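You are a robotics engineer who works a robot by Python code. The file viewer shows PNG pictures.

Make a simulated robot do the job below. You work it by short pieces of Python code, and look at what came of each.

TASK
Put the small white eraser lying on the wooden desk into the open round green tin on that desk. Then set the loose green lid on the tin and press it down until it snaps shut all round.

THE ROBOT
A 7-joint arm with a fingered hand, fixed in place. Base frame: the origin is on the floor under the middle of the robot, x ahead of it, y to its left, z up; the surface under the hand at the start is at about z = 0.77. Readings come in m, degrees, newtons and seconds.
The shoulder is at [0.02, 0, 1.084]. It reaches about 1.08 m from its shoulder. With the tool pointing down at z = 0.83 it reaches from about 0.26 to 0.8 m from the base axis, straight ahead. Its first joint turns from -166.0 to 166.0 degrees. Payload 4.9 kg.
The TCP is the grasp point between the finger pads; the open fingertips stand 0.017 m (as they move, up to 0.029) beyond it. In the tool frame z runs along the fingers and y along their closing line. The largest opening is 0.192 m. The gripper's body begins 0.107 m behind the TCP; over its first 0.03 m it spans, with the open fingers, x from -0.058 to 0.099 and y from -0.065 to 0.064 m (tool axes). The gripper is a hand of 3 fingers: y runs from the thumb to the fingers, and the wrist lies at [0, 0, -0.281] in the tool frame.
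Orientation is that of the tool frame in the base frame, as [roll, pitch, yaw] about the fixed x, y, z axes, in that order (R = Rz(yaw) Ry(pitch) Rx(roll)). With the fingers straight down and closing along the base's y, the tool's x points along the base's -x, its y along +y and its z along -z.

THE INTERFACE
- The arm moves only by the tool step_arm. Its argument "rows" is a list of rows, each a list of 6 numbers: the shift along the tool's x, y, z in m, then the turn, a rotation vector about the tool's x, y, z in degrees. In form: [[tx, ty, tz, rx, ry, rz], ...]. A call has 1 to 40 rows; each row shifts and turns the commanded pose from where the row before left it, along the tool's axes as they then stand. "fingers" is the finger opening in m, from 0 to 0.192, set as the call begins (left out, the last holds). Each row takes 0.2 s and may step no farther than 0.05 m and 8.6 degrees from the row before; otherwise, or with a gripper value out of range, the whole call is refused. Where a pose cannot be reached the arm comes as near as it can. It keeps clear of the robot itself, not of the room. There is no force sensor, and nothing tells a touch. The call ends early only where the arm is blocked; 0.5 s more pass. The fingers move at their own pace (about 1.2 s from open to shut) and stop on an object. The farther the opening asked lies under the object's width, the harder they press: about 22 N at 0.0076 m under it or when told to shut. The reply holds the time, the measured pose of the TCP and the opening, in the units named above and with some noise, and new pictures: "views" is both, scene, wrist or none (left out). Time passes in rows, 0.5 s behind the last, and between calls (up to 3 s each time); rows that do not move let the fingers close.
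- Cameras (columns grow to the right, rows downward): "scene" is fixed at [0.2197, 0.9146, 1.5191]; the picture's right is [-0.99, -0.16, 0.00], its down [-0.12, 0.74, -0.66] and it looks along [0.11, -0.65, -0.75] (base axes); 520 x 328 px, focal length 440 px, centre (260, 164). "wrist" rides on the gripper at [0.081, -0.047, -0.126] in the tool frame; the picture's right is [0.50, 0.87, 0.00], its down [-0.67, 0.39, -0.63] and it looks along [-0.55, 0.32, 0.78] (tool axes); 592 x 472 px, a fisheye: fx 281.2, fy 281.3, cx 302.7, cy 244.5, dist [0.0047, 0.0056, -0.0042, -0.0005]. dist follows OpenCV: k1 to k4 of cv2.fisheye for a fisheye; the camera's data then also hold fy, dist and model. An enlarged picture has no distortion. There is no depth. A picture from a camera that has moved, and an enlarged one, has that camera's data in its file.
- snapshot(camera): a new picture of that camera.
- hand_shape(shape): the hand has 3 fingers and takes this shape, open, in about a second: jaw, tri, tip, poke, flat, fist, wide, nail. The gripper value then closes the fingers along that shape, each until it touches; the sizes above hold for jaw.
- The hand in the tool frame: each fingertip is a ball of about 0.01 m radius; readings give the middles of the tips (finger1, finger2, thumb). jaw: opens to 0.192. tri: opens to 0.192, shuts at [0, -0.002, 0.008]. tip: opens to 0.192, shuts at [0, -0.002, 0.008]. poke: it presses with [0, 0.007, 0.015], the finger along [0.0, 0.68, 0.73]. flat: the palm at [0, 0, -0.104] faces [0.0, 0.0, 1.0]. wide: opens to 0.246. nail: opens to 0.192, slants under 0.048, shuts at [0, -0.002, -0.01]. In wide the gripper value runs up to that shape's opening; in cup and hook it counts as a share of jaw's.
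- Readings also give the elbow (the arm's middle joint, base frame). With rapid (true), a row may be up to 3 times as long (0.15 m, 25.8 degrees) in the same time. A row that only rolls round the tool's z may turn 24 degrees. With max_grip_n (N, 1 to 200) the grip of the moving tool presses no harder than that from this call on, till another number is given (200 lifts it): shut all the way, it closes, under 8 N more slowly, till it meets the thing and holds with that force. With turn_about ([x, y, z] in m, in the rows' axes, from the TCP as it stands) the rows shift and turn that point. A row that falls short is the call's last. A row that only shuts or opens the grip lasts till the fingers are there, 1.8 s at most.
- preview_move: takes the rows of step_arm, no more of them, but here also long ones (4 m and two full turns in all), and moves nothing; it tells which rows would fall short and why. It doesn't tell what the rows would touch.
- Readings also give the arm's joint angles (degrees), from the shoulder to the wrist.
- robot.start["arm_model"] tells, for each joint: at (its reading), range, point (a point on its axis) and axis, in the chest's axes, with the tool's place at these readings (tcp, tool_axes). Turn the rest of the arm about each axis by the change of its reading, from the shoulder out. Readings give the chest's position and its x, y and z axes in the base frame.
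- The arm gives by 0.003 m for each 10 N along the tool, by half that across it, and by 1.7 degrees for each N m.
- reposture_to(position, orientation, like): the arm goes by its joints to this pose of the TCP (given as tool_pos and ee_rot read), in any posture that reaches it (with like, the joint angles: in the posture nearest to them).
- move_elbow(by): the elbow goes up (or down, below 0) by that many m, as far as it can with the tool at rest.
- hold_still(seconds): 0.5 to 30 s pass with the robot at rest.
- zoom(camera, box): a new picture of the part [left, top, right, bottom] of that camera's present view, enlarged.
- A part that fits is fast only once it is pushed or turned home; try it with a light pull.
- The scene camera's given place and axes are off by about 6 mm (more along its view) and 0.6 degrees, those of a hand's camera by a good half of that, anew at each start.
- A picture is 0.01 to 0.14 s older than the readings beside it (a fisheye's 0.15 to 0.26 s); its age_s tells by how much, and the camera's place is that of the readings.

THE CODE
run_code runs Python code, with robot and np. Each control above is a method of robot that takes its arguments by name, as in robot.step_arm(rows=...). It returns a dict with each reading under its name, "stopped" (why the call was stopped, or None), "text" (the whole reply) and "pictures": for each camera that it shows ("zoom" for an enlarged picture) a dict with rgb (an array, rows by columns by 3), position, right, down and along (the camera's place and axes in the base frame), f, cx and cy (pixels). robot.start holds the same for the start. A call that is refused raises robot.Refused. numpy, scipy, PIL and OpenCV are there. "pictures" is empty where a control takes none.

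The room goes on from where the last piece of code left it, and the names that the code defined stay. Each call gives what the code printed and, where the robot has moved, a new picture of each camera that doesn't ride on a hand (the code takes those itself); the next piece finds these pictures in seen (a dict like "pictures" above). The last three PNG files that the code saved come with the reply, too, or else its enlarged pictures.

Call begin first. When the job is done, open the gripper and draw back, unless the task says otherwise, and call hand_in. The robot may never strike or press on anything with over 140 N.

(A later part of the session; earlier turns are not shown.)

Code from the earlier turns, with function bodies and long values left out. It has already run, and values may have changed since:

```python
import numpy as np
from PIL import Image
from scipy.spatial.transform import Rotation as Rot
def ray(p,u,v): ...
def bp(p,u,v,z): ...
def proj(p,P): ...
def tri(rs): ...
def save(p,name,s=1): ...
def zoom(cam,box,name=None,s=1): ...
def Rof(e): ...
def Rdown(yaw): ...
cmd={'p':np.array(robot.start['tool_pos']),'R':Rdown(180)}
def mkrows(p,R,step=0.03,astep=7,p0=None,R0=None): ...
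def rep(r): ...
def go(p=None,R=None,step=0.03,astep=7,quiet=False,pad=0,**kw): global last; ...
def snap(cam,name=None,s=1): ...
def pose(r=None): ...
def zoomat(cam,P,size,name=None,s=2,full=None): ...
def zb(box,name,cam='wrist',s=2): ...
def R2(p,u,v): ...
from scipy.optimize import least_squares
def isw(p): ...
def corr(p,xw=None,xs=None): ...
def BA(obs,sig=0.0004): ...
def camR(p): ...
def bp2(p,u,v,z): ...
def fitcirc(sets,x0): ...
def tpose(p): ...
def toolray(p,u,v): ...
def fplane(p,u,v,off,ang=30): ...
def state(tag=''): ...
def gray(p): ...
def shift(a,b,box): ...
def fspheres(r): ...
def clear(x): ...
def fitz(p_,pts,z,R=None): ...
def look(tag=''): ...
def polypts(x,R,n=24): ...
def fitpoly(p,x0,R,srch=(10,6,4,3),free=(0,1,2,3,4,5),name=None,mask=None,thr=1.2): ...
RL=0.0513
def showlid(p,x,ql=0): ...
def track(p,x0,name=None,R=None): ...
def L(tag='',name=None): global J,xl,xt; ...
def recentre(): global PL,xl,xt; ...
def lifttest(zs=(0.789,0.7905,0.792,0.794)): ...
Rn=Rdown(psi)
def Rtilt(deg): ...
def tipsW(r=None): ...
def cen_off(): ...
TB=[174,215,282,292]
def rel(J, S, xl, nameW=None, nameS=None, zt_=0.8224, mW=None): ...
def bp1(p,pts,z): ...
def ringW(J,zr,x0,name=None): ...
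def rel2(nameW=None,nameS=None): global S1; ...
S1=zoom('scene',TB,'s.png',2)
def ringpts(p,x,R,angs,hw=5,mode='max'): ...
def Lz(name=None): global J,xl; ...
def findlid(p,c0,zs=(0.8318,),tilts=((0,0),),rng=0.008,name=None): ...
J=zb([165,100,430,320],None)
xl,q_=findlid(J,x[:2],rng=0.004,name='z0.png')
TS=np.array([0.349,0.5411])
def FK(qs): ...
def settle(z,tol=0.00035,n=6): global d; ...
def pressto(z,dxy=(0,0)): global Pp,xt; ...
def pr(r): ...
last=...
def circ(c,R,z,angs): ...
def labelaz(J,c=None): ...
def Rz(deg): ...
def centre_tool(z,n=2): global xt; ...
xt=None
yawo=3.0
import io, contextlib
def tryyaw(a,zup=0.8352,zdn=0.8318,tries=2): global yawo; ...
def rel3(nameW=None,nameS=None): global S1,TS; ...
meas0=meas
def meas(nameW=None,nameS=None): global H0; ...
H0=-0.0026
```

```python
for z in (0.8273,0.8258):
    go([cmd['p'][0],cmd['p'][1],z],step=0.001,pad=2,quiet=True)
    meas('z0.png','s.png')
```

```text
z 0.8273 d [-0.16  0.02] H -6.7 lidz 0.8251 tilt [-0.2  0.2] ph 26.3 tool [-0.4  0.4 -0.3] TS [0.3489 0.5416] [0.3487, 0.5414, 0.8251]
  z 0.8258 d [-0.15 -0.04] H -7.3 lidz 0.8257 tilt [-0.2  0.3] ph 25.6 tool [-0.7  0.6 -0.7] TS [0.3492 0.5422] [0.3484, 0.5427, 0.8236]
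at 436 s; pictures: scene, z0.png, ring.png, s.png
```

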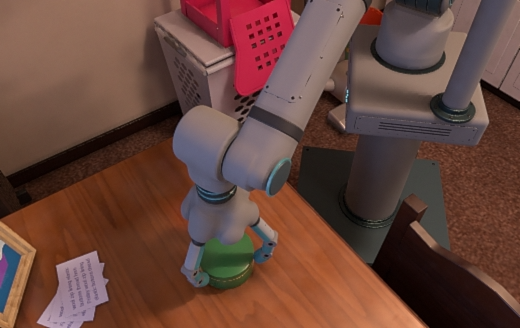

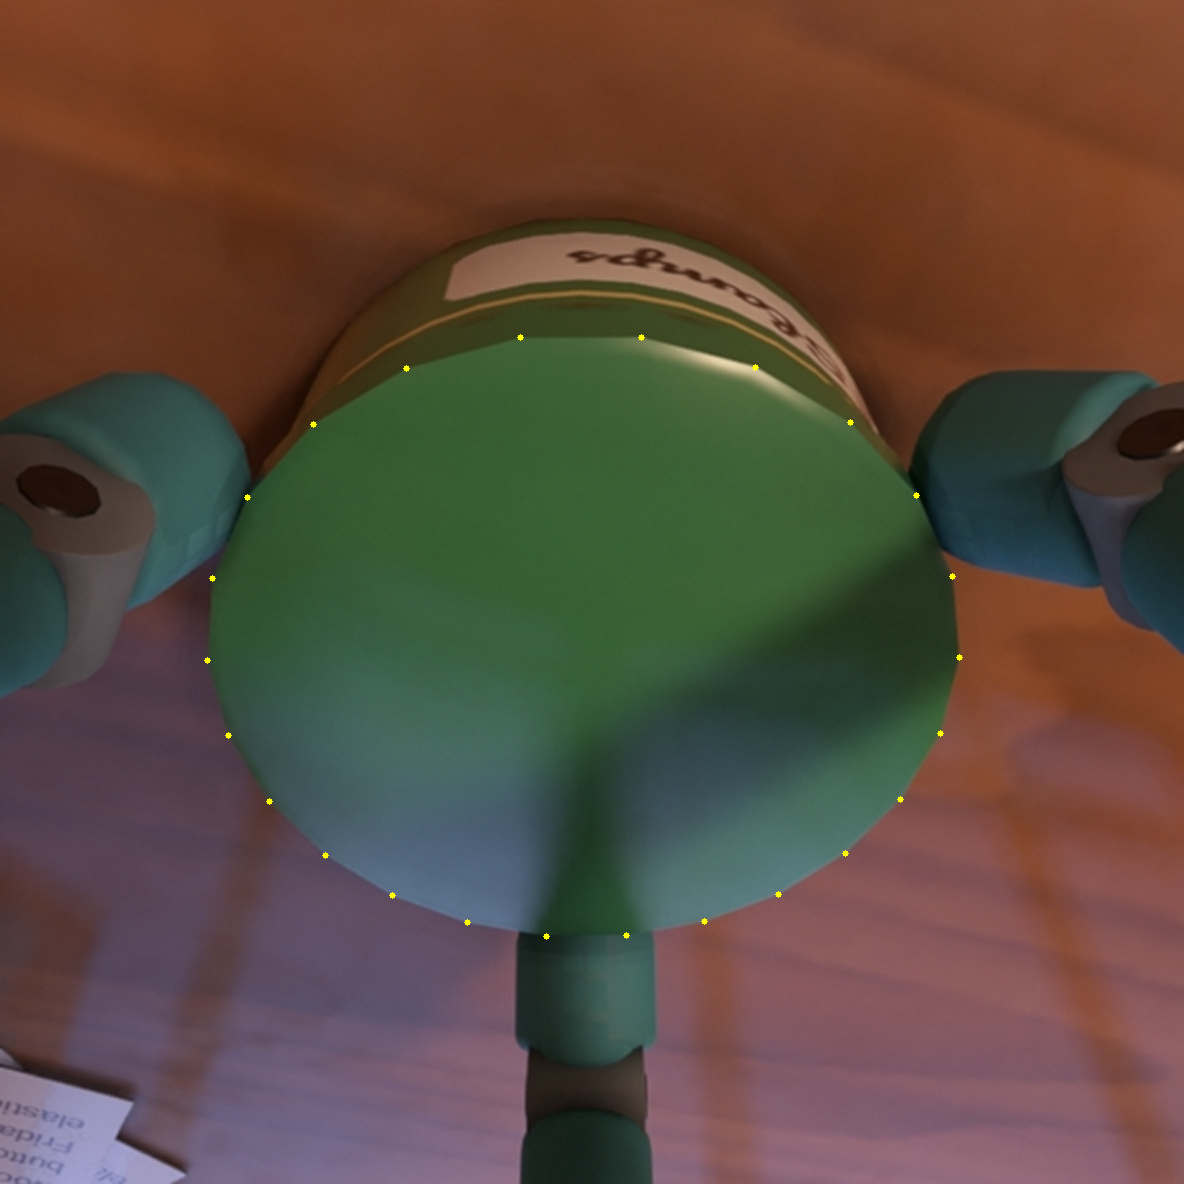

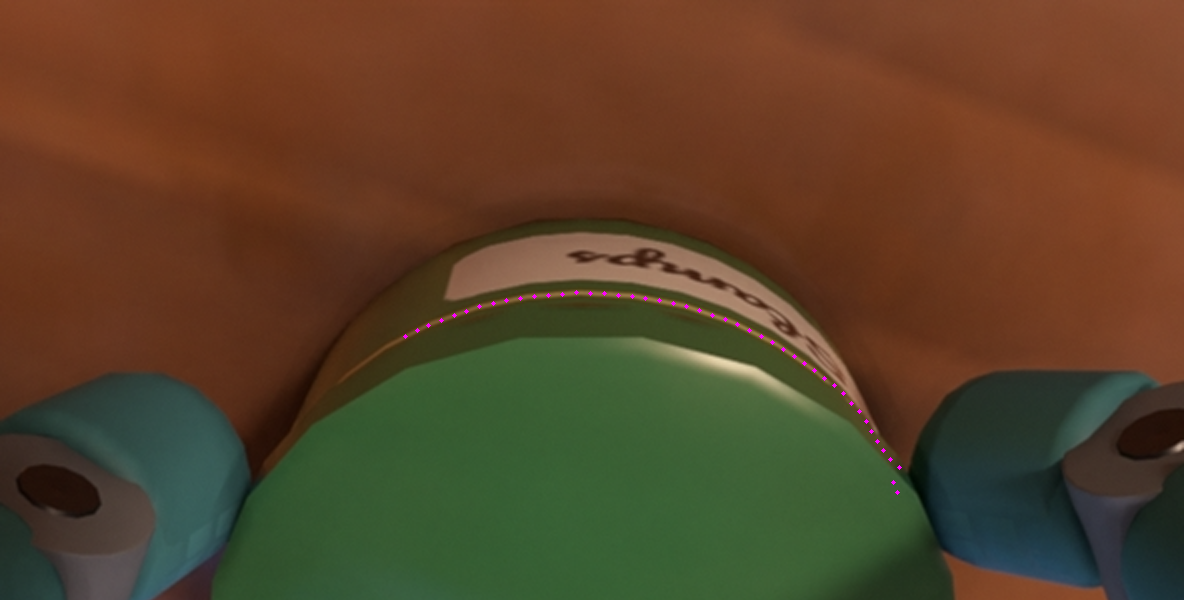

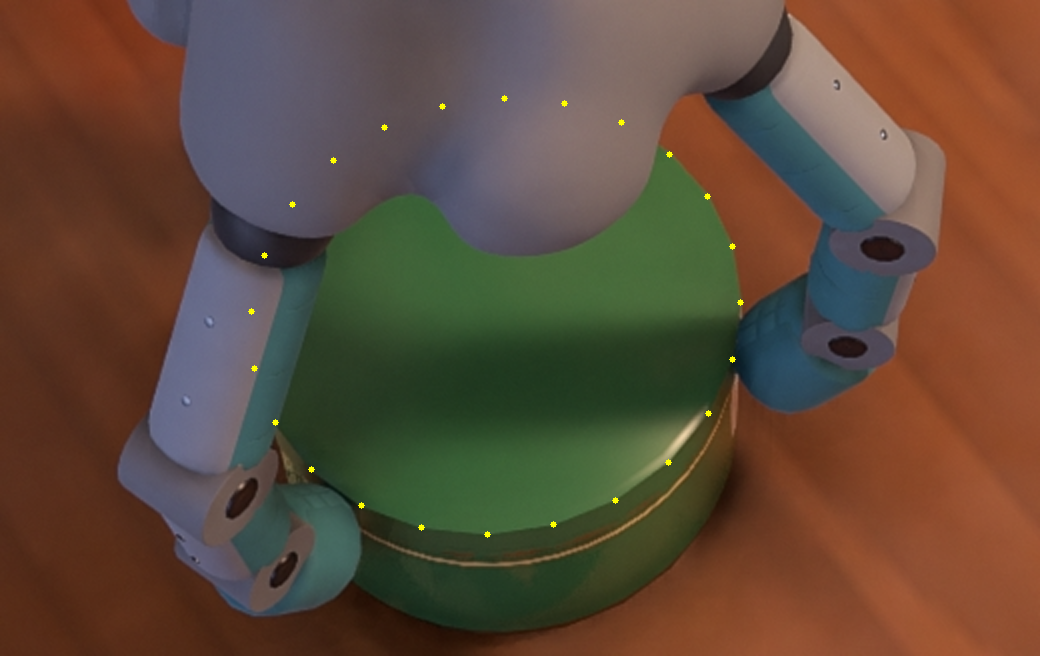

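```python
r=go(fingers=0.118,pad=5,quiet=True); pr(r)
xt=None; meas()
go([cmd['p'][0],cmd['p'][1],0.856],step=0.005,pad=2,quiet=True)
WB=[175,115,430,315]
xt=None; meas()
go(R=Rn,astep=6,pad=2,quiet=True)
xt=None; meas()
r=go(fingers=0.062,pad=6,quiet=True); pr(r)
xt=None; meas('z0.png','s.png')
```

```text
437.7 [0.3484, 0.5426, 0.8231] [179.8, 0.2, -146.8] 0.118 [[59.8, 35.1, 7.5], [-59.4, 33.3, 8.4], [0.2, -69.1, 8.7]] F~ -9
  z 0.8258 d [-0.15  0.01] H -7.5 lidz 0.8256 tilt [-0.   0.1] ph 25.5 tool [-0.8  0.7 -1.1] TS [0.3492 0.5422] [0.3484, 0.5426, 0.8231]
  z 0.8560 d [-0.16  0.07] H -7.3 lidz 0.8236 tilt [-0.2  0. ] ph 25.7 tool [-1.2  0.9 28.4] TS [0.3492 0.5422] [0.3496, 0.5401, 0.8524]
  z 0.8560 d [-0.21 -0.02] H -7.4 lidz 0.8239 tilt [-0.2  0.3] ph 25.7 tool [-0.1  0.3 28.4] TS [0.3492 0.5422] [0.3489, 0.5408, 0.8522]
443.3 [0.3489, 0.5409, 0.8524] [179.8, 0.1, -164.6] 0.0613 [[35.9, 19.5, 8.3], [-35.7, 20.4, 8.0], [-0.1, -41.8, 7.7]] F~ -12
  z 0.8560 d [-0.2  -0.01] H -7.4 lidz 0.8246 tilt [-0.2  0.3] ph 26.0 tool [-0.6  0.8 27.9] TS [0.3492 0.5422] [0.3489, 0.5409, 0.8524]
at 443 s; pictures: scene, z0.png, ring.png, s.png
```

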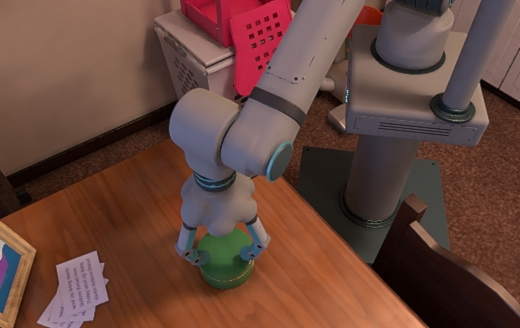

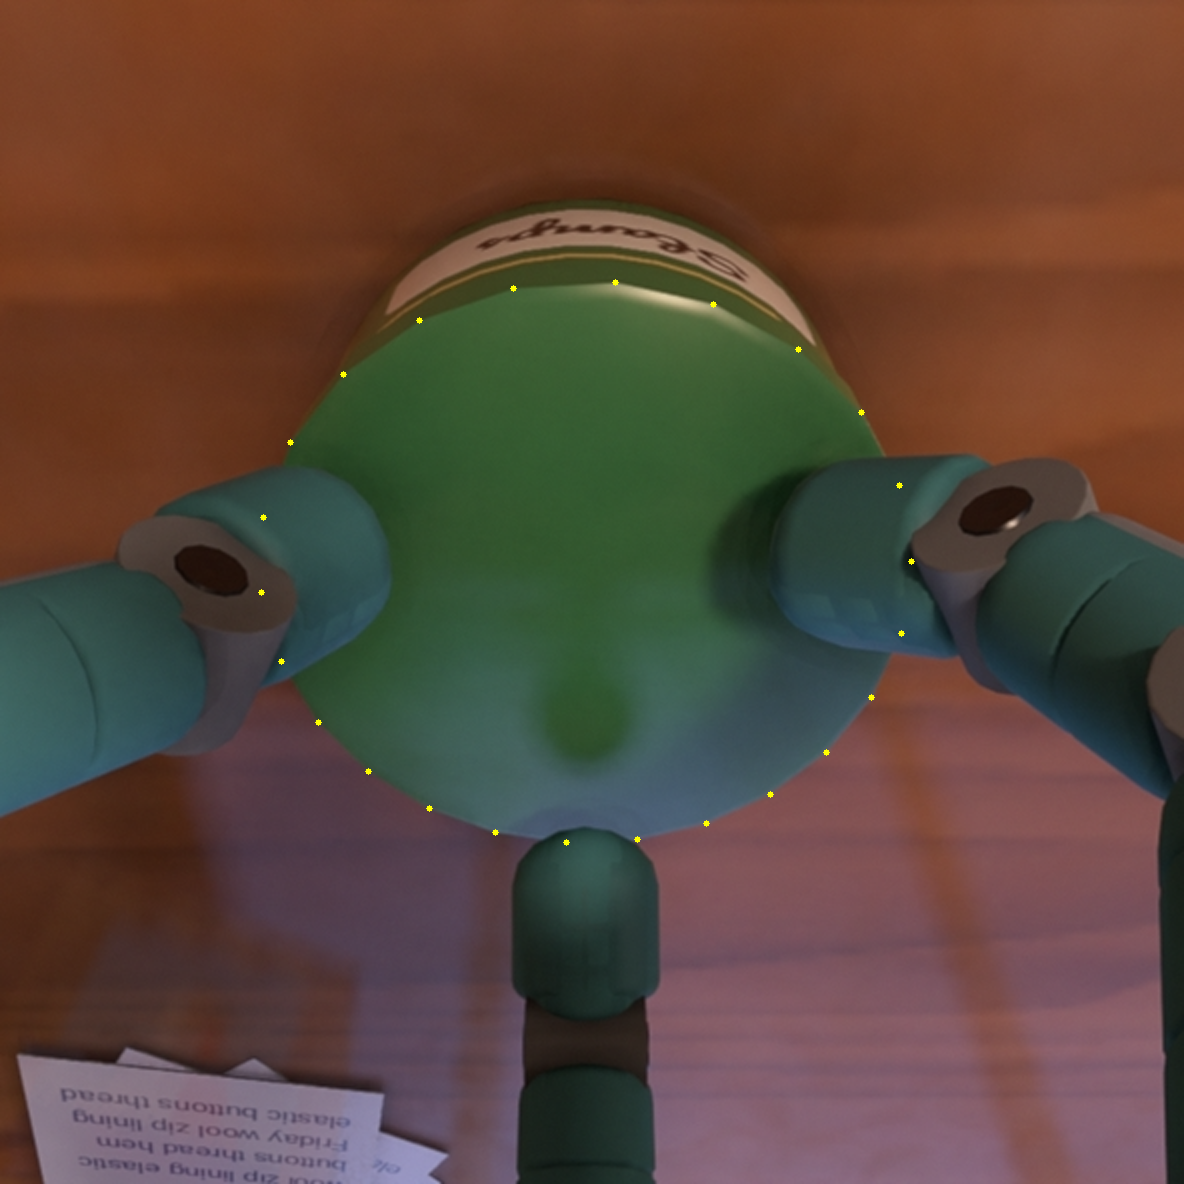

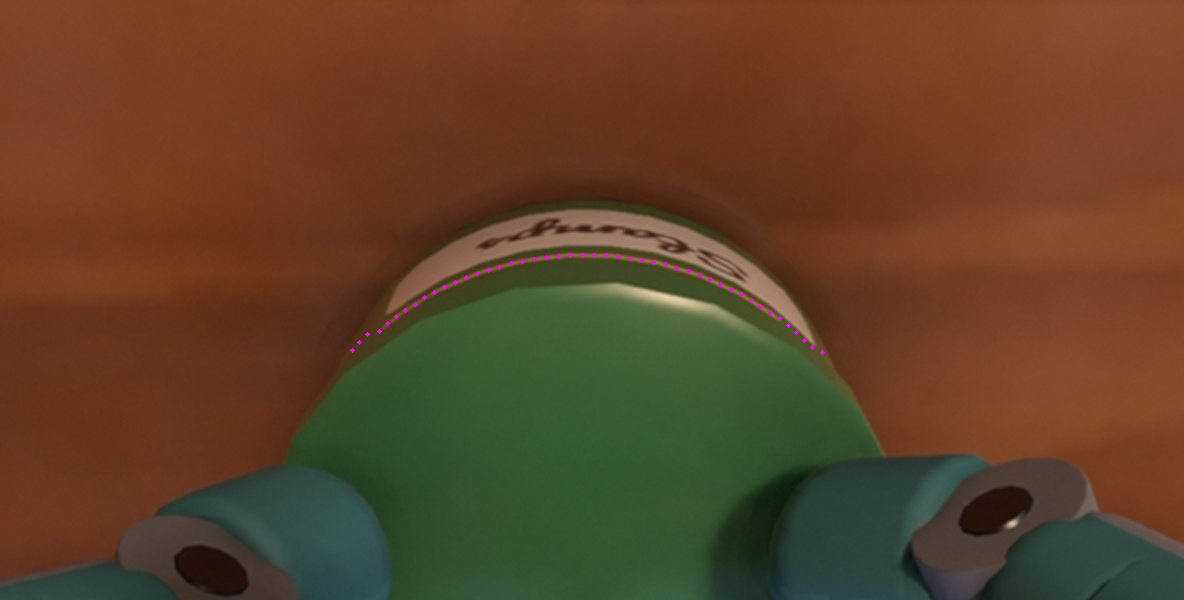

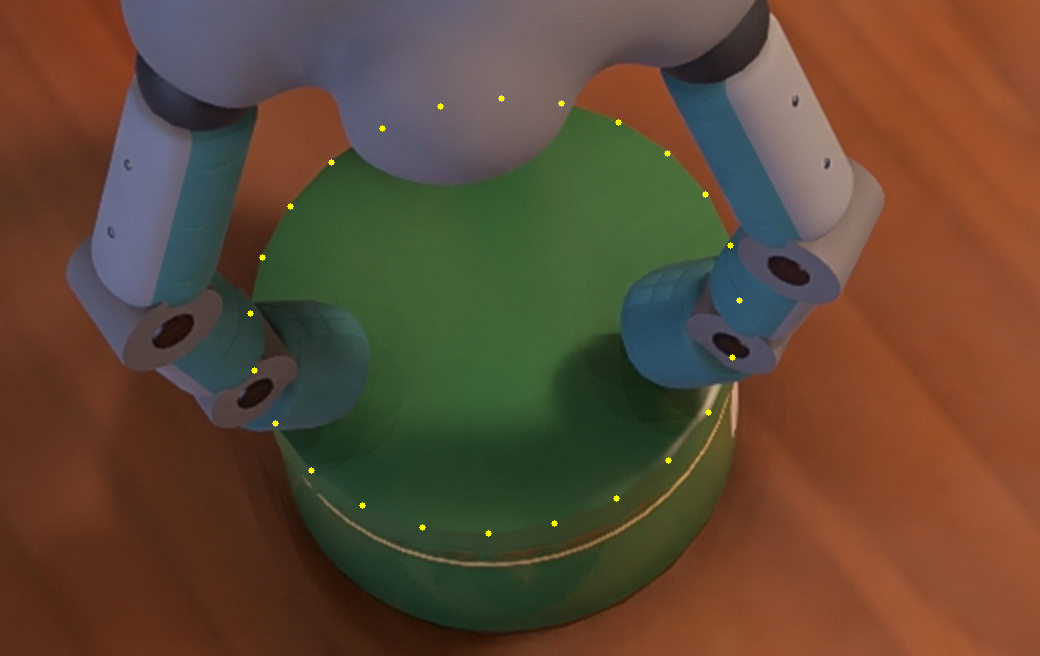

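```python
ZOFF=-0.0036
def pr(r): print(r['t'],r['tool_pos'],r['ee_rot'],r['finger_gap'],(np.array(r['fingertips'])*1000).round(1).tolist(),'F~',round((r['tool_pos'][2]-cmd['p'][2]-ZOFF)/0.0003),r['stopped'])
for z in (0.8445,0.840,0.8355,0.831):
    r=go([cmd['p'][0],cmd['p'][1],z],step=0.0015,pad=2,quiet=True); pr(r)
    xt=None; meas('z0.png','s.png')
    if r['stopped']: break
```

```text
445.4 [0.3508, 0.5423, 0.8421] [179.8, 0.0, -164.6] 0.0611 [[35.9, 19.5, 8.3], [-35.7, 20.4, 8.0], [-0.1, -41.8, 7.7]] F~ 4 None
  z 0.8445 d [-0.12 -0.06] H -7.4 lidz 0.8248 tilt [-0.1  0.1] ph 26.0 tool [-0.3  0.5 18.4] TS [0.3492 0.5422] [0.3508, 0.5423, 0.8421]
446.7 [0.3508, 0.5424, 0.8418] [179.8, 0.1, -164.6] 0.062 [[35.9, 19.5, 8.3], [-35.7, 20.4, 8.0], [-0.1, -41.8, 7.7]] F~ 18 None
  z 0.8400 d [-0.17 -0.07] H -7.5 lidz 0.8247 tilt [-0.   0.2] ph 25.8 tool [-0.2  0.3 18.1] TS [0.3492 0.5423] [0.3508, 0.5424, 0.8418]
447.8 [0.3509, 0.5424, 0.8416] [179.9, 0.0, -164.6] 0.0632 [[34.5, 20.9, 7.2], [-34.6, 19.2, 6.9], [-0.1, -41.8, 7.7]] F~ 32 None
  z 0.8355 d [-0.14 -0.08] H -7.5 lidz 0.8242 tilt [-0.1  0.3] ph 25.7 tool [-0.1  0.3 17.8] TS [0.3492 0.5425] [0.3509, 0.5424, 0.8416]
449.3 [0.3503, 0.5421, 0.8428] [179.9, -0.1, -164.5] 0.0602 [[35.5, 19.6, 7.9], [-35.3, 19.7, 8.2], [-0.1, -41.8, 7.7]] F~ 51 None
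  z 0.8310 d [-0.29 -0.12] H -7.5 lidz 0.8247 tilt [-0.   0.2] ph 25.8 tool [-0.1  0.1 18. ] TS [0.3493 0.5426] [0.3503, 0.5421, 0.8428]
at 449 s; pictures: scene, z0.png, ring.png, s.png
```

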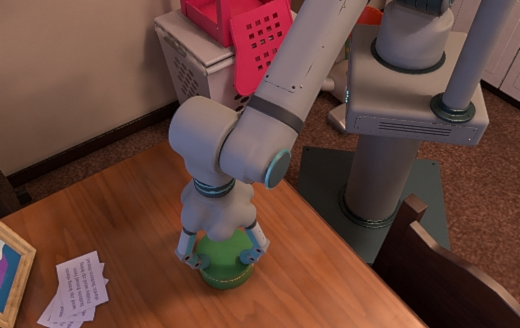

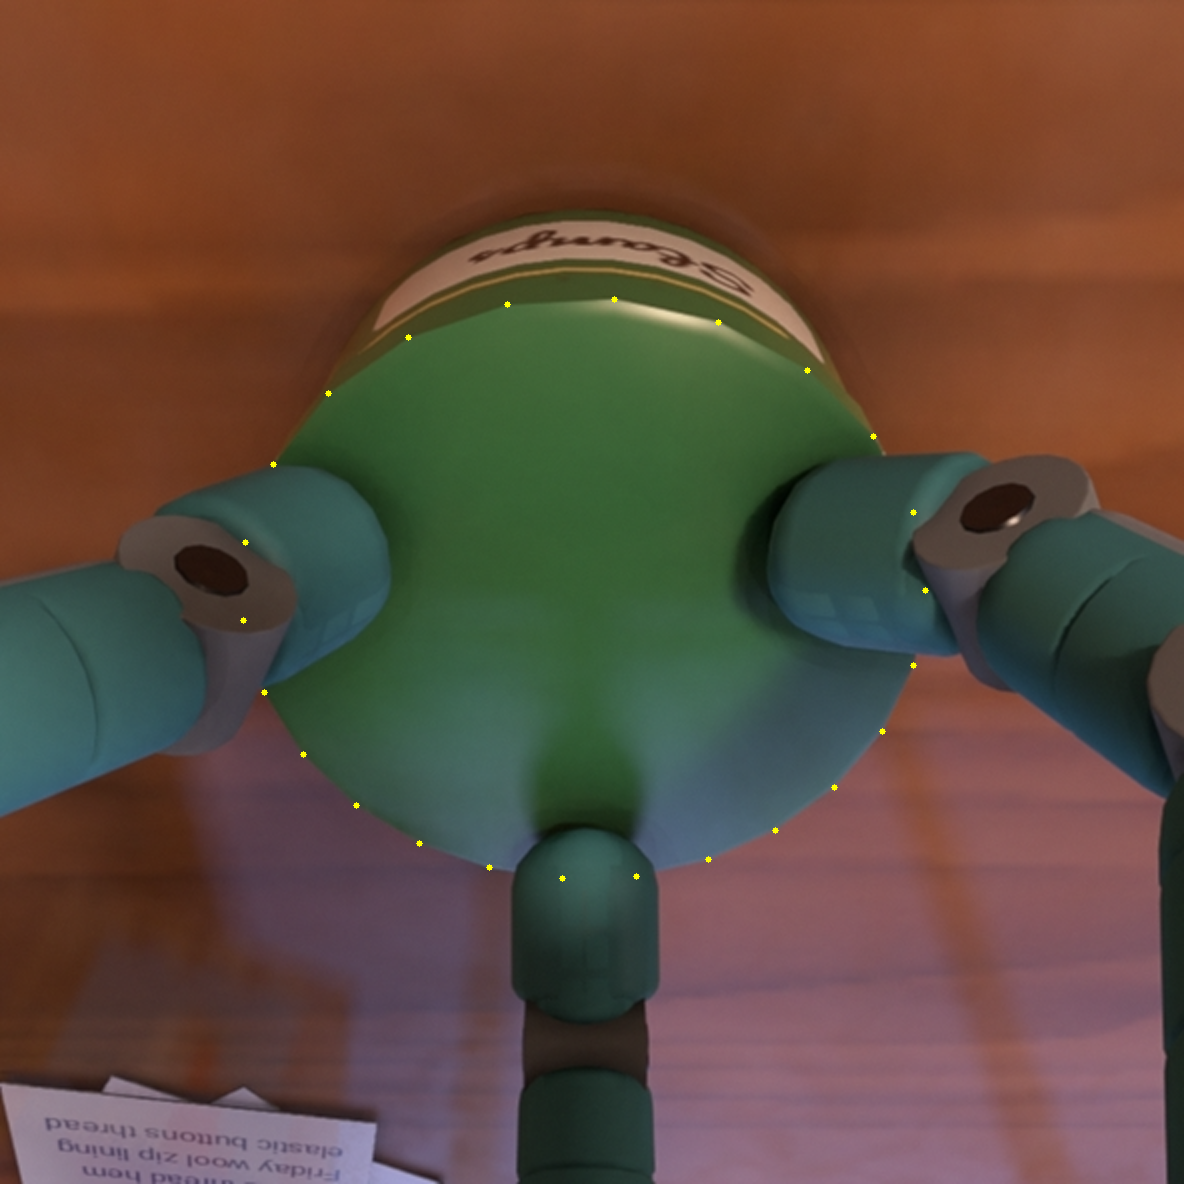

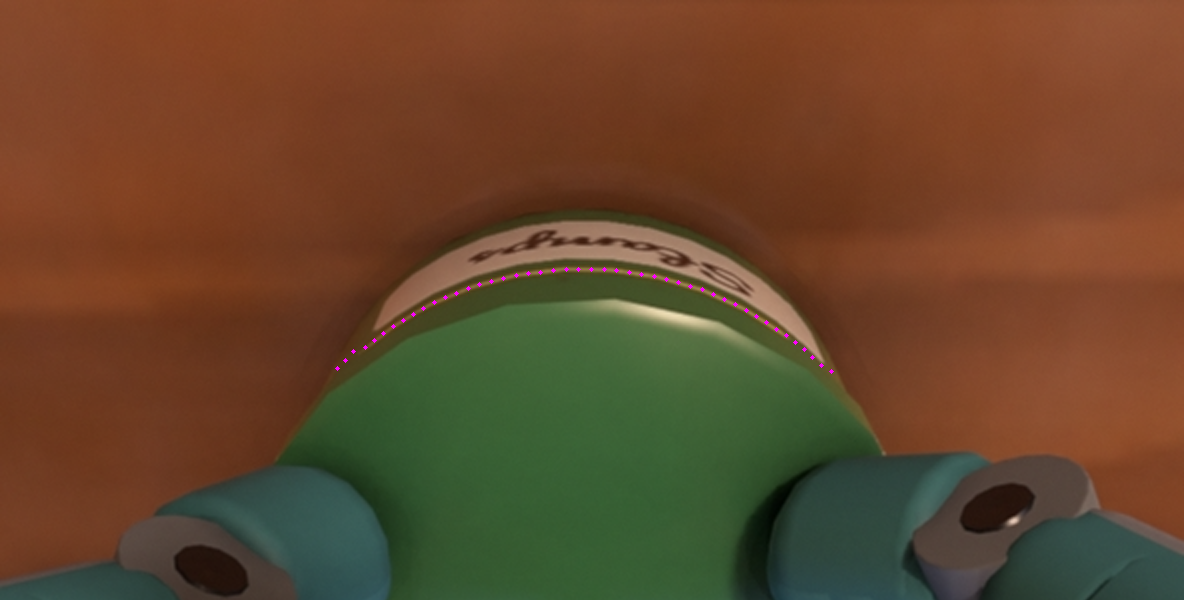

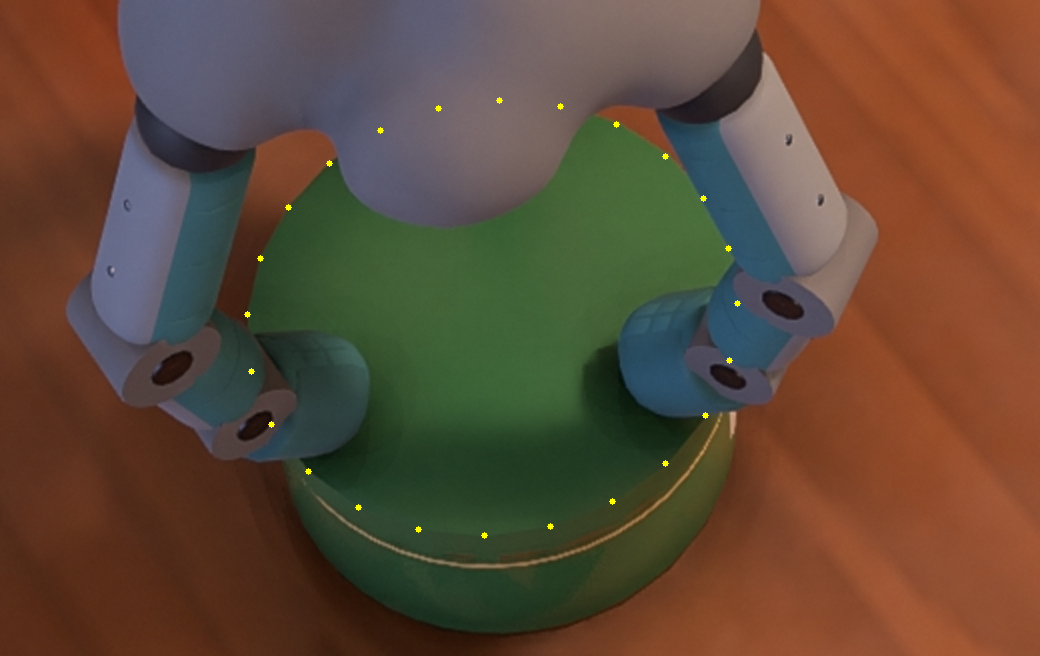

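```python
r=go([cmd['p'][0],cmd['p'][1],0.826],step=0.001,pad=4,quiet=True); pr(r)
xt=None; meas()
r=go([cmd['p'][0],cmd['p'][1],0.832],step=0.001,pad=1,quiet=True); pr(r)
for az in (0,60,120,180,240,300):
    ax=np.array([np.cos(np.radians(az)),np.sin(np.radians(az)),0])
    r=go(R=Rot.from_rotvec(np.radians(1.2)*ax).as_matrix()@Rn,astep=0.6,pad=1,quiet=True); pr(r)
    if r['stopped']: break
r=go(R=Rn,astep=0.6,pad=1,quiet=True); pr(r)
xt=None; meas()
r=go([cmd['p'][0],cmd['p'][1],0.848],step=0.001,pad=1,quiet=True); pr(r)
r=go([cmd['p'][0],cmd['p'][1],0.858],step=0.003,pad=2,quiet=True); pr(r)
xt=None; meas('z0.png','s.png')
```

```text
451.6 [0.3503, 0.5432, 0.8387] [-179.4, 0.1, -164.5] 0.0608 [[25.7, 15.4, 3.6], [-25.0, 14.8, 3.8], [0.2, -35.3, 5.7]] F~ 54 None
  z 0.8260 d [-0.1  -0.08] H -7.4 lidz 0.8247 tilt [-0.3  0.1] ph 25.7 tool [ 1.1  1.5 14.1] TS [0.3496 0.5434] [0.3503, 0.5432, 0.8387]
453.2 [0.3521, 0.5446, 0.8398] [180.0, 0.3, -164.5] 0.0612 [[28.4, 17.0, 5.2], [-28.6, 17.8, 5.4], [-0.5, -37.5, 5.6]] F~ 38 None
454.0 [0.3522, 0.5445, 0.8403] [179.2, 0.5, -164.7] 0.0616 [[29.8, 17.7, 6.5], [-31.4, 18.0, 6.6], [-0.5, -37.5, 5.6]] F~ 40 None
454.7 [0.3519, 0.5444, 0.8399] [179.1, -0.3, -164.8] 0.0621 [[32.6, 18.4, 5.6], [-31.4, 18.0, 6.6], [-0.5, -37.5, 5.6]] F~ 38 None
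455.5 [0.3517, 0.5448, 0.8402] [179.9, -0.5, -164.9] 0.0621 [[32.2, 17.0, 6.2], [-32.2, 17.4, 6.1], [0.2, -37.4, 6.0]] F~ 39 None
456.4 [0.3513, 0.5449, 0.8402] [-179.4, 0.1, -164.7] 0.0619 [[32.2, 17.0, 6.2], [-32.2, 17.4, 6.1], [0.3, -37.7, 5.6]] F~ 39 None
457.2 [0.3492, 0.5453, 0.8405] [-179.5, 0.7, -164.7] 0.0621 [[30.9, 17.9, 4.6], [-32.2, 17.4, 6.1], [0.3, -37.7, 5.6]] F~ 40 None
458.0 [0.3492, 0.5448, 0.8406] [179.8, 1.0, -164.5] 0.0624 [[30.6, 18.2, 5.8], [-32.3, 17.8, 5.8], [0.3, -37.7, 5.6]] F~ 41 None
459.1 [0.3516, 0.5433, 0.8391] [179.9, 0.3, -164.8] 0.0624 [[30.6, 18.2, 5.8], [-32.3, 17.8, 5.8], [0.3, -37.7, 5.6]] F~ 36 None
  z 0.8320 d [-0.28 -0.08] H -7.5 lidz 0.8240 tilt [-0.   0.3] ph 25.9 tool [ 0.8 -0.3 16.3] TS [0.3495 0.5436] [0.3516, 0.5433, 0.8391]
462.6 [0.3494, 0.5417, 0.8446] [179.8, -0.1, -164.8] 0.0602 [[34.9, 19.7, 7.6], [-35.4, 20.5, 7.7], [-0.2, -40.1, 8.2]] F~ 1 None
463.9 [0.3491, 0.5412, 0.855] [179.9, -0.2, -164.7] 0.0602 [[34.9, 19.7, 7.6], [-35.4, 20.5, 7.7], [-0.2, -40.1, 8.2]] F~ 2 None
  z 0.8580 d [0.04 0.03] H -7.2 lidz 0.8253 tilt [-0.2  0.3] ph 25.8 tool [-1.5  1.3 30.1] TS [0.3494 0.5434] [0.3491, 0.5412, 0.855]
at 464 s; pictures: scene, z0.png, ring.png, s.png
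```

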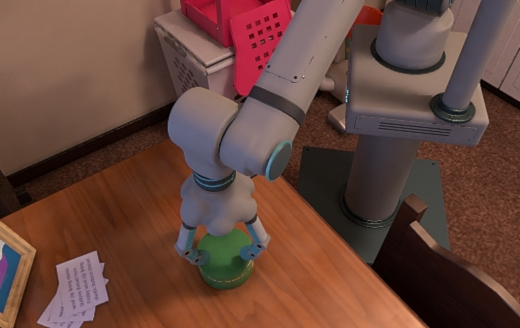

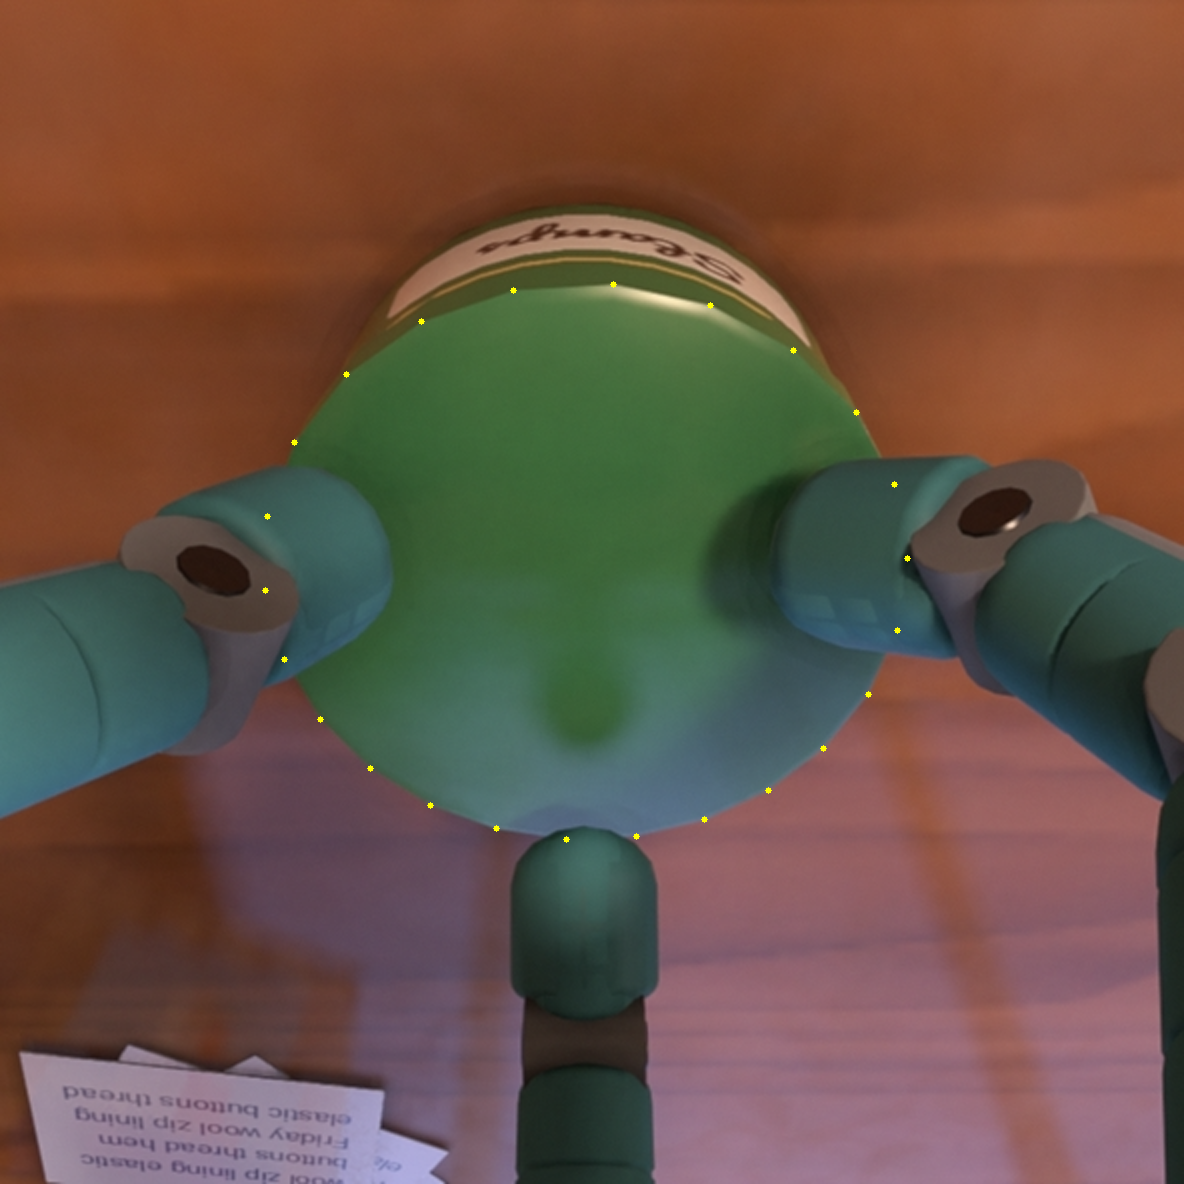

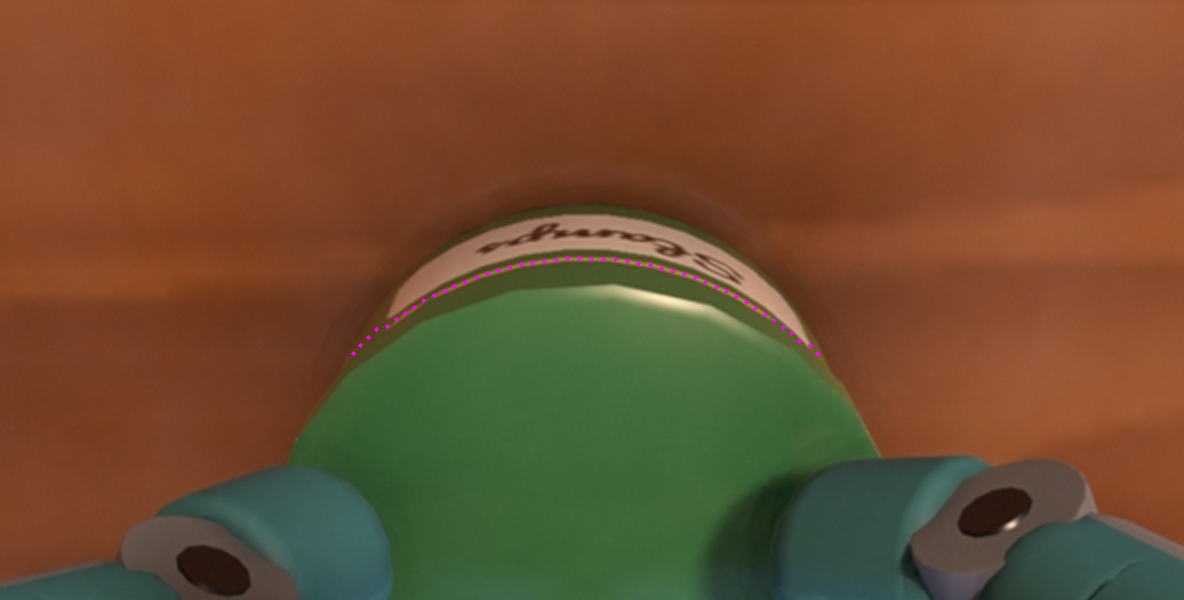

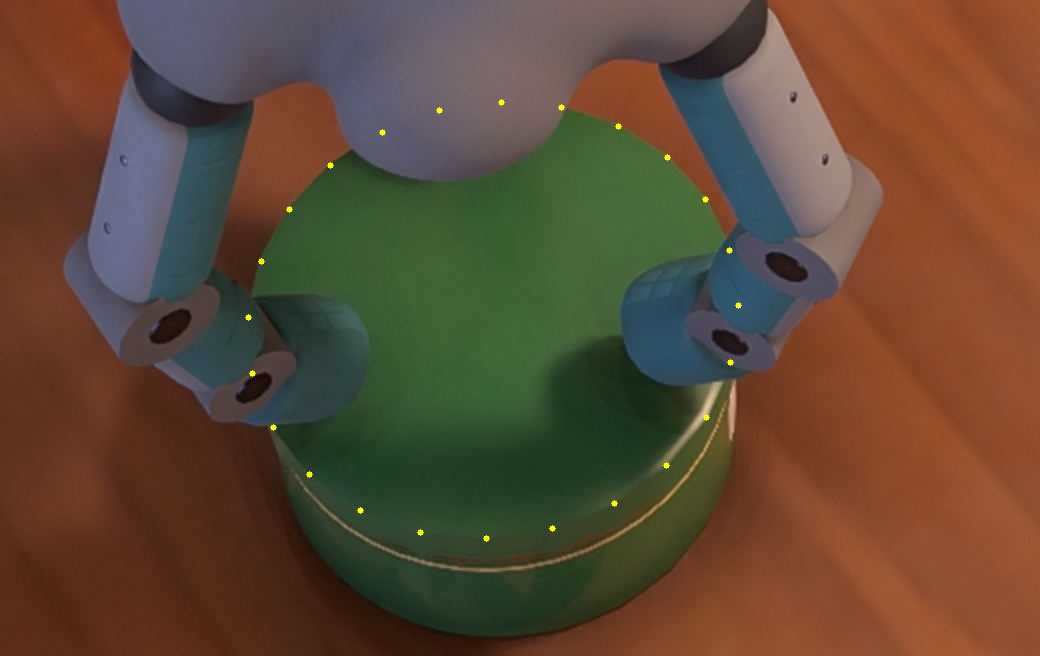

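```python
ZOFF=-0.003
r=go(fingers=0.118,pad=6,quiet=True); pr(r)
centre_tool(0.846,2)
go([cmd['p'][0],cmd['p'][1],0.829],step=0.004,pad=2,quiet=True)
WB=[175,120,430,320]
centre_tool(0.829,2)
r=go(fingers=0.108,pad=4,quiet=True)
xt=None; meas('z0.png','s.png')
```

```text
466.1 [0.3492, 0.5412, 0.855] [179.9, -0.2, -164.7] 0.1178 [[59.4, 33.7, 8.1], [-58.2, 33.7, 8.3], [0.5, -68.0, 7.3]] F~ 0 None
 cmd [0.349  0.5426 0.858 ] cam-cmd [ 0.1 -2.1 -2.7] read-cmd [ 0.2 -1.4 -3. ] [ 1.7990e+02 -1.6000e-01 -1.6474e+02] 0.1178 [[59.4, 33.7, 8.1], [-58.2, 33.7, 8.3], [0.5, -68.0, 7.3]]
   lid [0.3497 0.5423 0.8247] tilt [-0.1  0.2] ph 25.8 in tool [-1.1  1.5 30.6] edge z at f1,f2,th [30.6 30.7 30.5] q 0.99
 cmd [0.3497 0.5444 0.846 ] cam-cmd [ 0.5 -1.  -3.2] read-cmd [ 0.  -1.9 -3. ] [-1.7997e+02 -1.5000e-01 -1.6466e+02] 0.1178 [[59.4, 33.7, 8.1], [-58.2, 33.7, 8.3], [0.5, -68.0, 7.3]]
   lid [0.3502 0.544  0.8248] tilt [-0.1  0.1] ph 25.9 in tool [-0.2  0.7 18. ] edge z at f1,f2,th [18.  18.  17.9] q 0.96
 cmd [0.3497 0.5451 0.829 ] cam-cmd [-0.5 -0.  -3.4] read-cmd [-0.4 -0.9 -3.7] [-1.7999e+02 -1.1000e-01 -1.6469e+02] 0.1178 [[59.4, 33.7, 8.1], [-58.2, 33.7, 8.3], [0.5, -68.0, 7.3]]
   lid [0.349  0.5441 0.8234] tilt [-0.1  0. ] ph 25.8 in tool [ 0.4 -0.8  2.2] edge z at f1,f2,th [2.3 2.2 2.1] q 0.92
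 cmd [0.3495 0.5441 0.829 ] cam-cmd [ 0.  -1.5 -2.9] read-cmd [-0.5 -0.4 -3.7] [ 1.7992e+02 -7.0000e-02 -1.6468e+02] 0.1178 [[59.4, 33.7, 8.1], [-58.2, 33.7, 8.3], [0.5, -68.0, 7.3]]
   lid [0.3501 0.5427 0.824 ] tilt [-0.1  0.1] ph 25.7 in tool [-0.5 -0.1  2. ] edge z at f1,f2,th [2.  2.1 1.9] q 0.9
  z 0.8290 d [-0.07  0.03] H -7.4 lidz 0.8245 tilt [-0.1  0.2] ph 25.9 tool [-1.4 -1.5  1.7] TS [0.3516 0.5425] [0.3496, 0.5444, 0.8256]
at 472 s; pictures: scene, z0.png, ring.png, s.png
```

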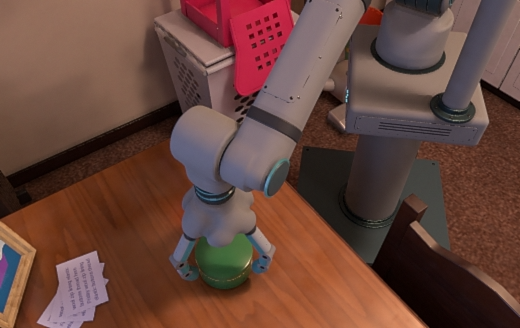

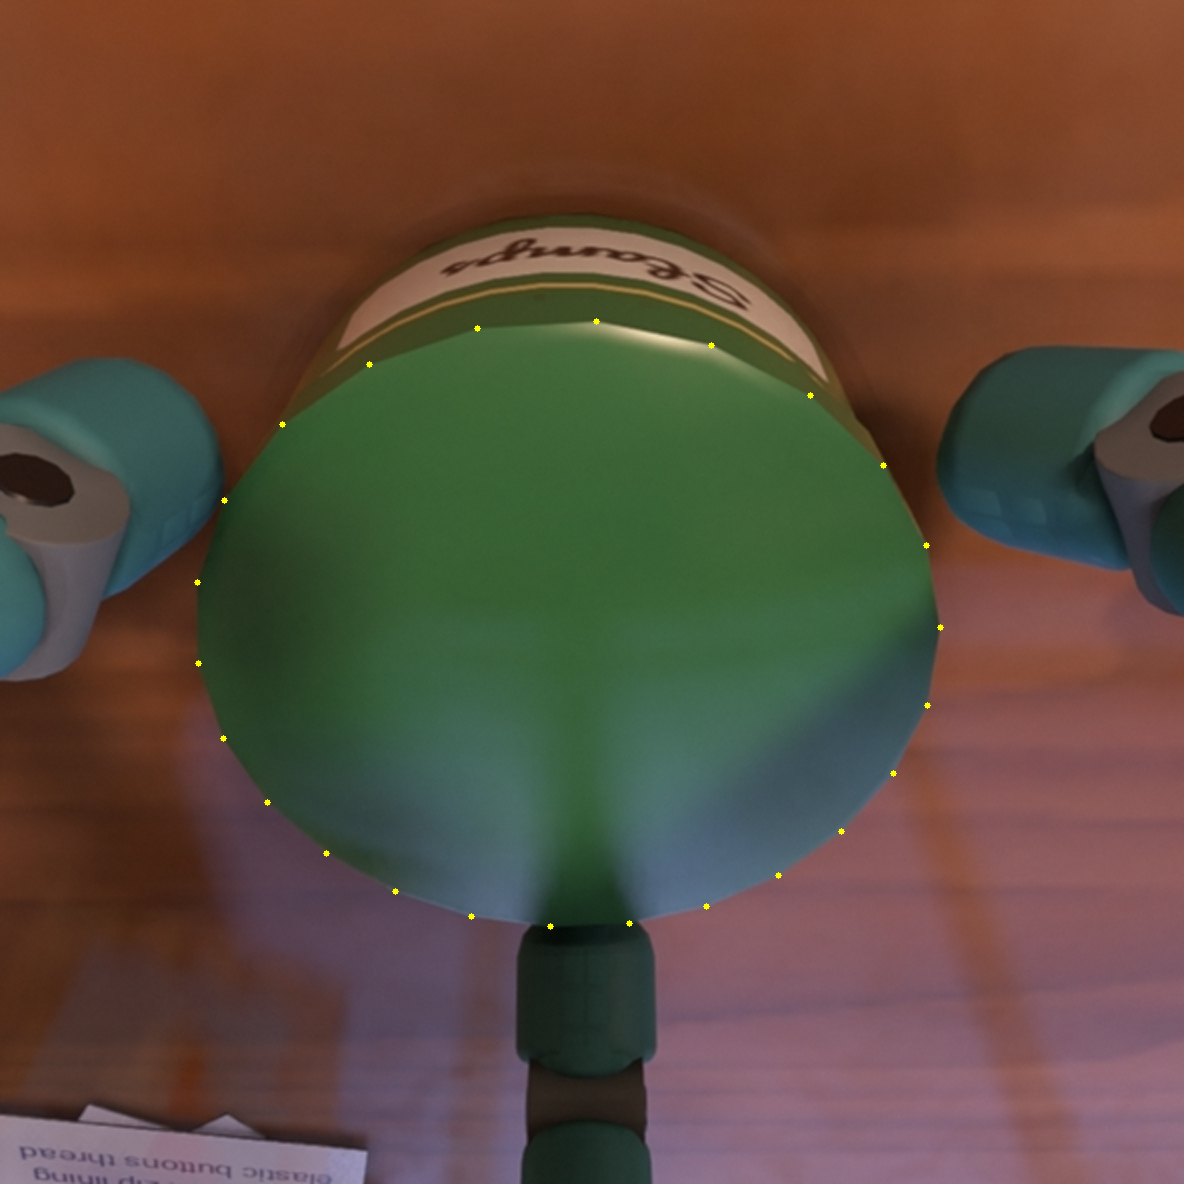

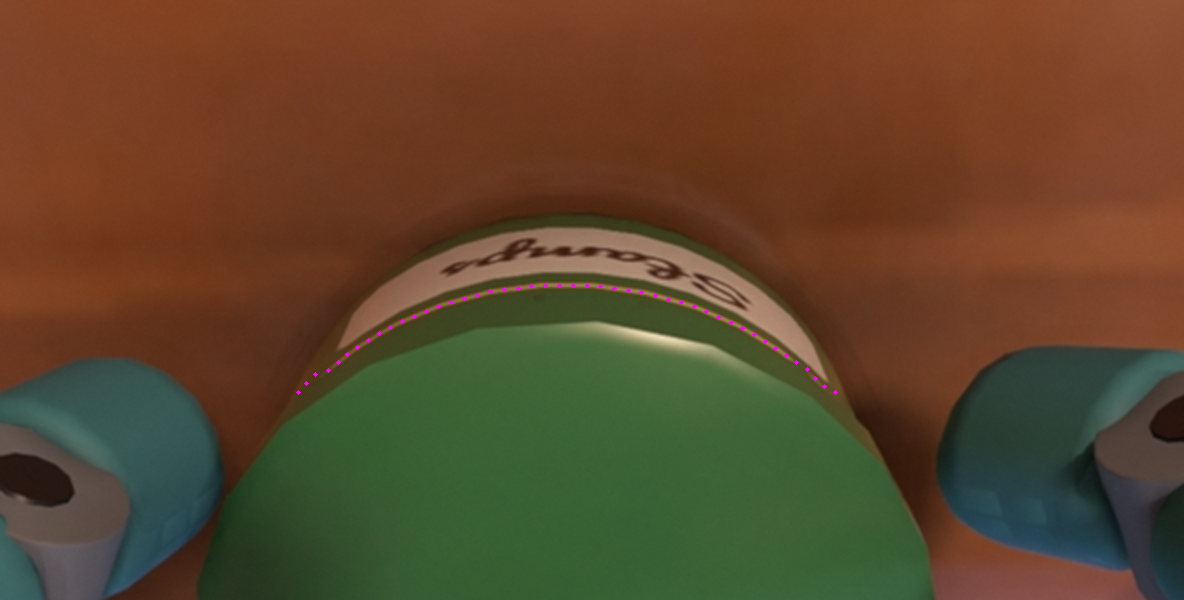

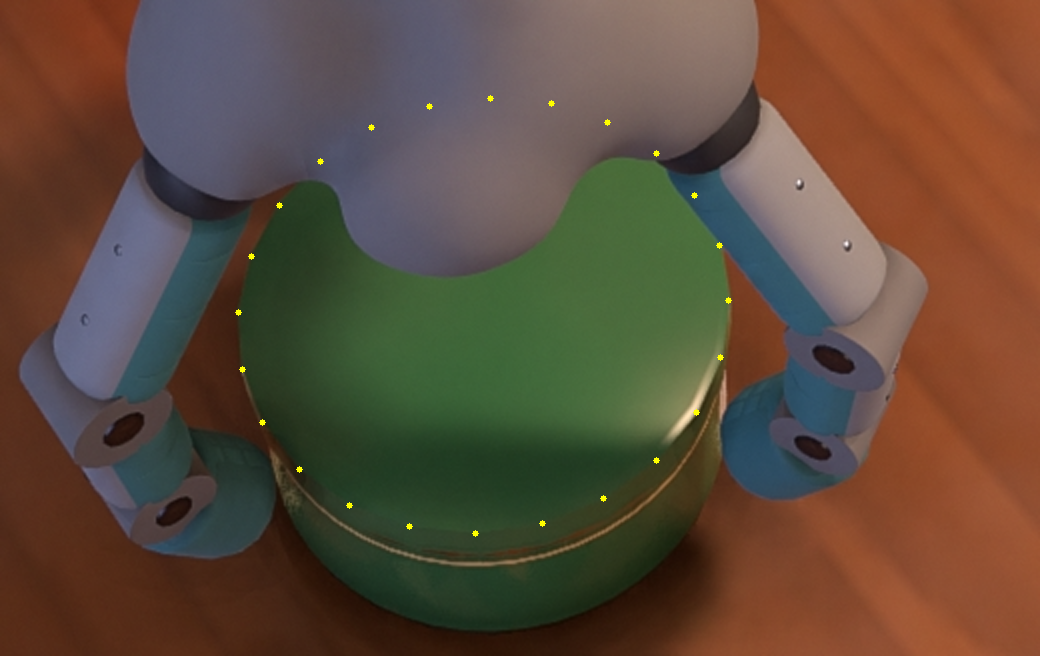

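```python
centre_tool(0.829,1)
r=go(fingers=0.0995,pad=5,quiet=True); pr(r)
xt=None; meas()
Sa=zoom('scene',TB)
for z in (0.832,0.835):
    go([cmd['p'][0],cmd['p'][1],z],step=0.001,pad=2,quiet=True)
    meas('z0.png')
Sb=zoom('scene',TB)
Image.fromarray(np.clip(np.hstack([Sa['rgb'],Sb['rgb']])*1.5,0,255).astype(np.uint8)).save('s.png')
```

```text
cmd [0.35   0.5442 0.829 ] cam-cmd [-0.2 -0.5 -2.8] read-cmd [-0.4  0.2 -3.4] [ 179.93   -0.18 -164.73] 0.1084 [[55.7, 31.7, 7.4], [-54.9, 31.6, 7.8], [0.2, -64.3, 8.1]]
   lid [0.3516 0.5426 0.8245] tilt [-0.1  0.2] ph 25.9 in tool [-1.4 -1.5  1.7] edge z at f1,f2,th [1.8 1.8 1.6] q 0.87
474.8 [0.3522, 0.5409, 0.8258] [179.9, -0.1, -164.8] 0.1006 [[53.1, 30.0, 6.5], [-51.8, 30.0, 7.0], [-0.6, -59.9, 8.1]] F~ -1 None
  z 0.8290 d [-0.09  0.06] H -7.4 lidz 0.8241 tilt [-0.1  0.1] ph 25.6 tool [-1.2 -0.2  2.1] TS [0.3535 0.5422] [0.3522, 0.5409, 0.8258]
  z 0.8320 d [-0.13  0.05] H -7.3 lidz 0.8272 tilt [-0.2  0.2] ph 25.4 tool [-1.3  0.1  2.1] TS [0.3538 0.5412] [0.3514, 0.5413, 0.83]
  z 0.8350 d [-0.02  0.06] H -7.4 lidz 0.8294 tilt [0.  0.3] ph 25.8 tool [-1.1  0.3  2.4] TS [0.353  0.5411] [0.3511, 0.543, 0.8311]
at 478 s; pictures: scene, z0.png, ring.png, s.png
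```

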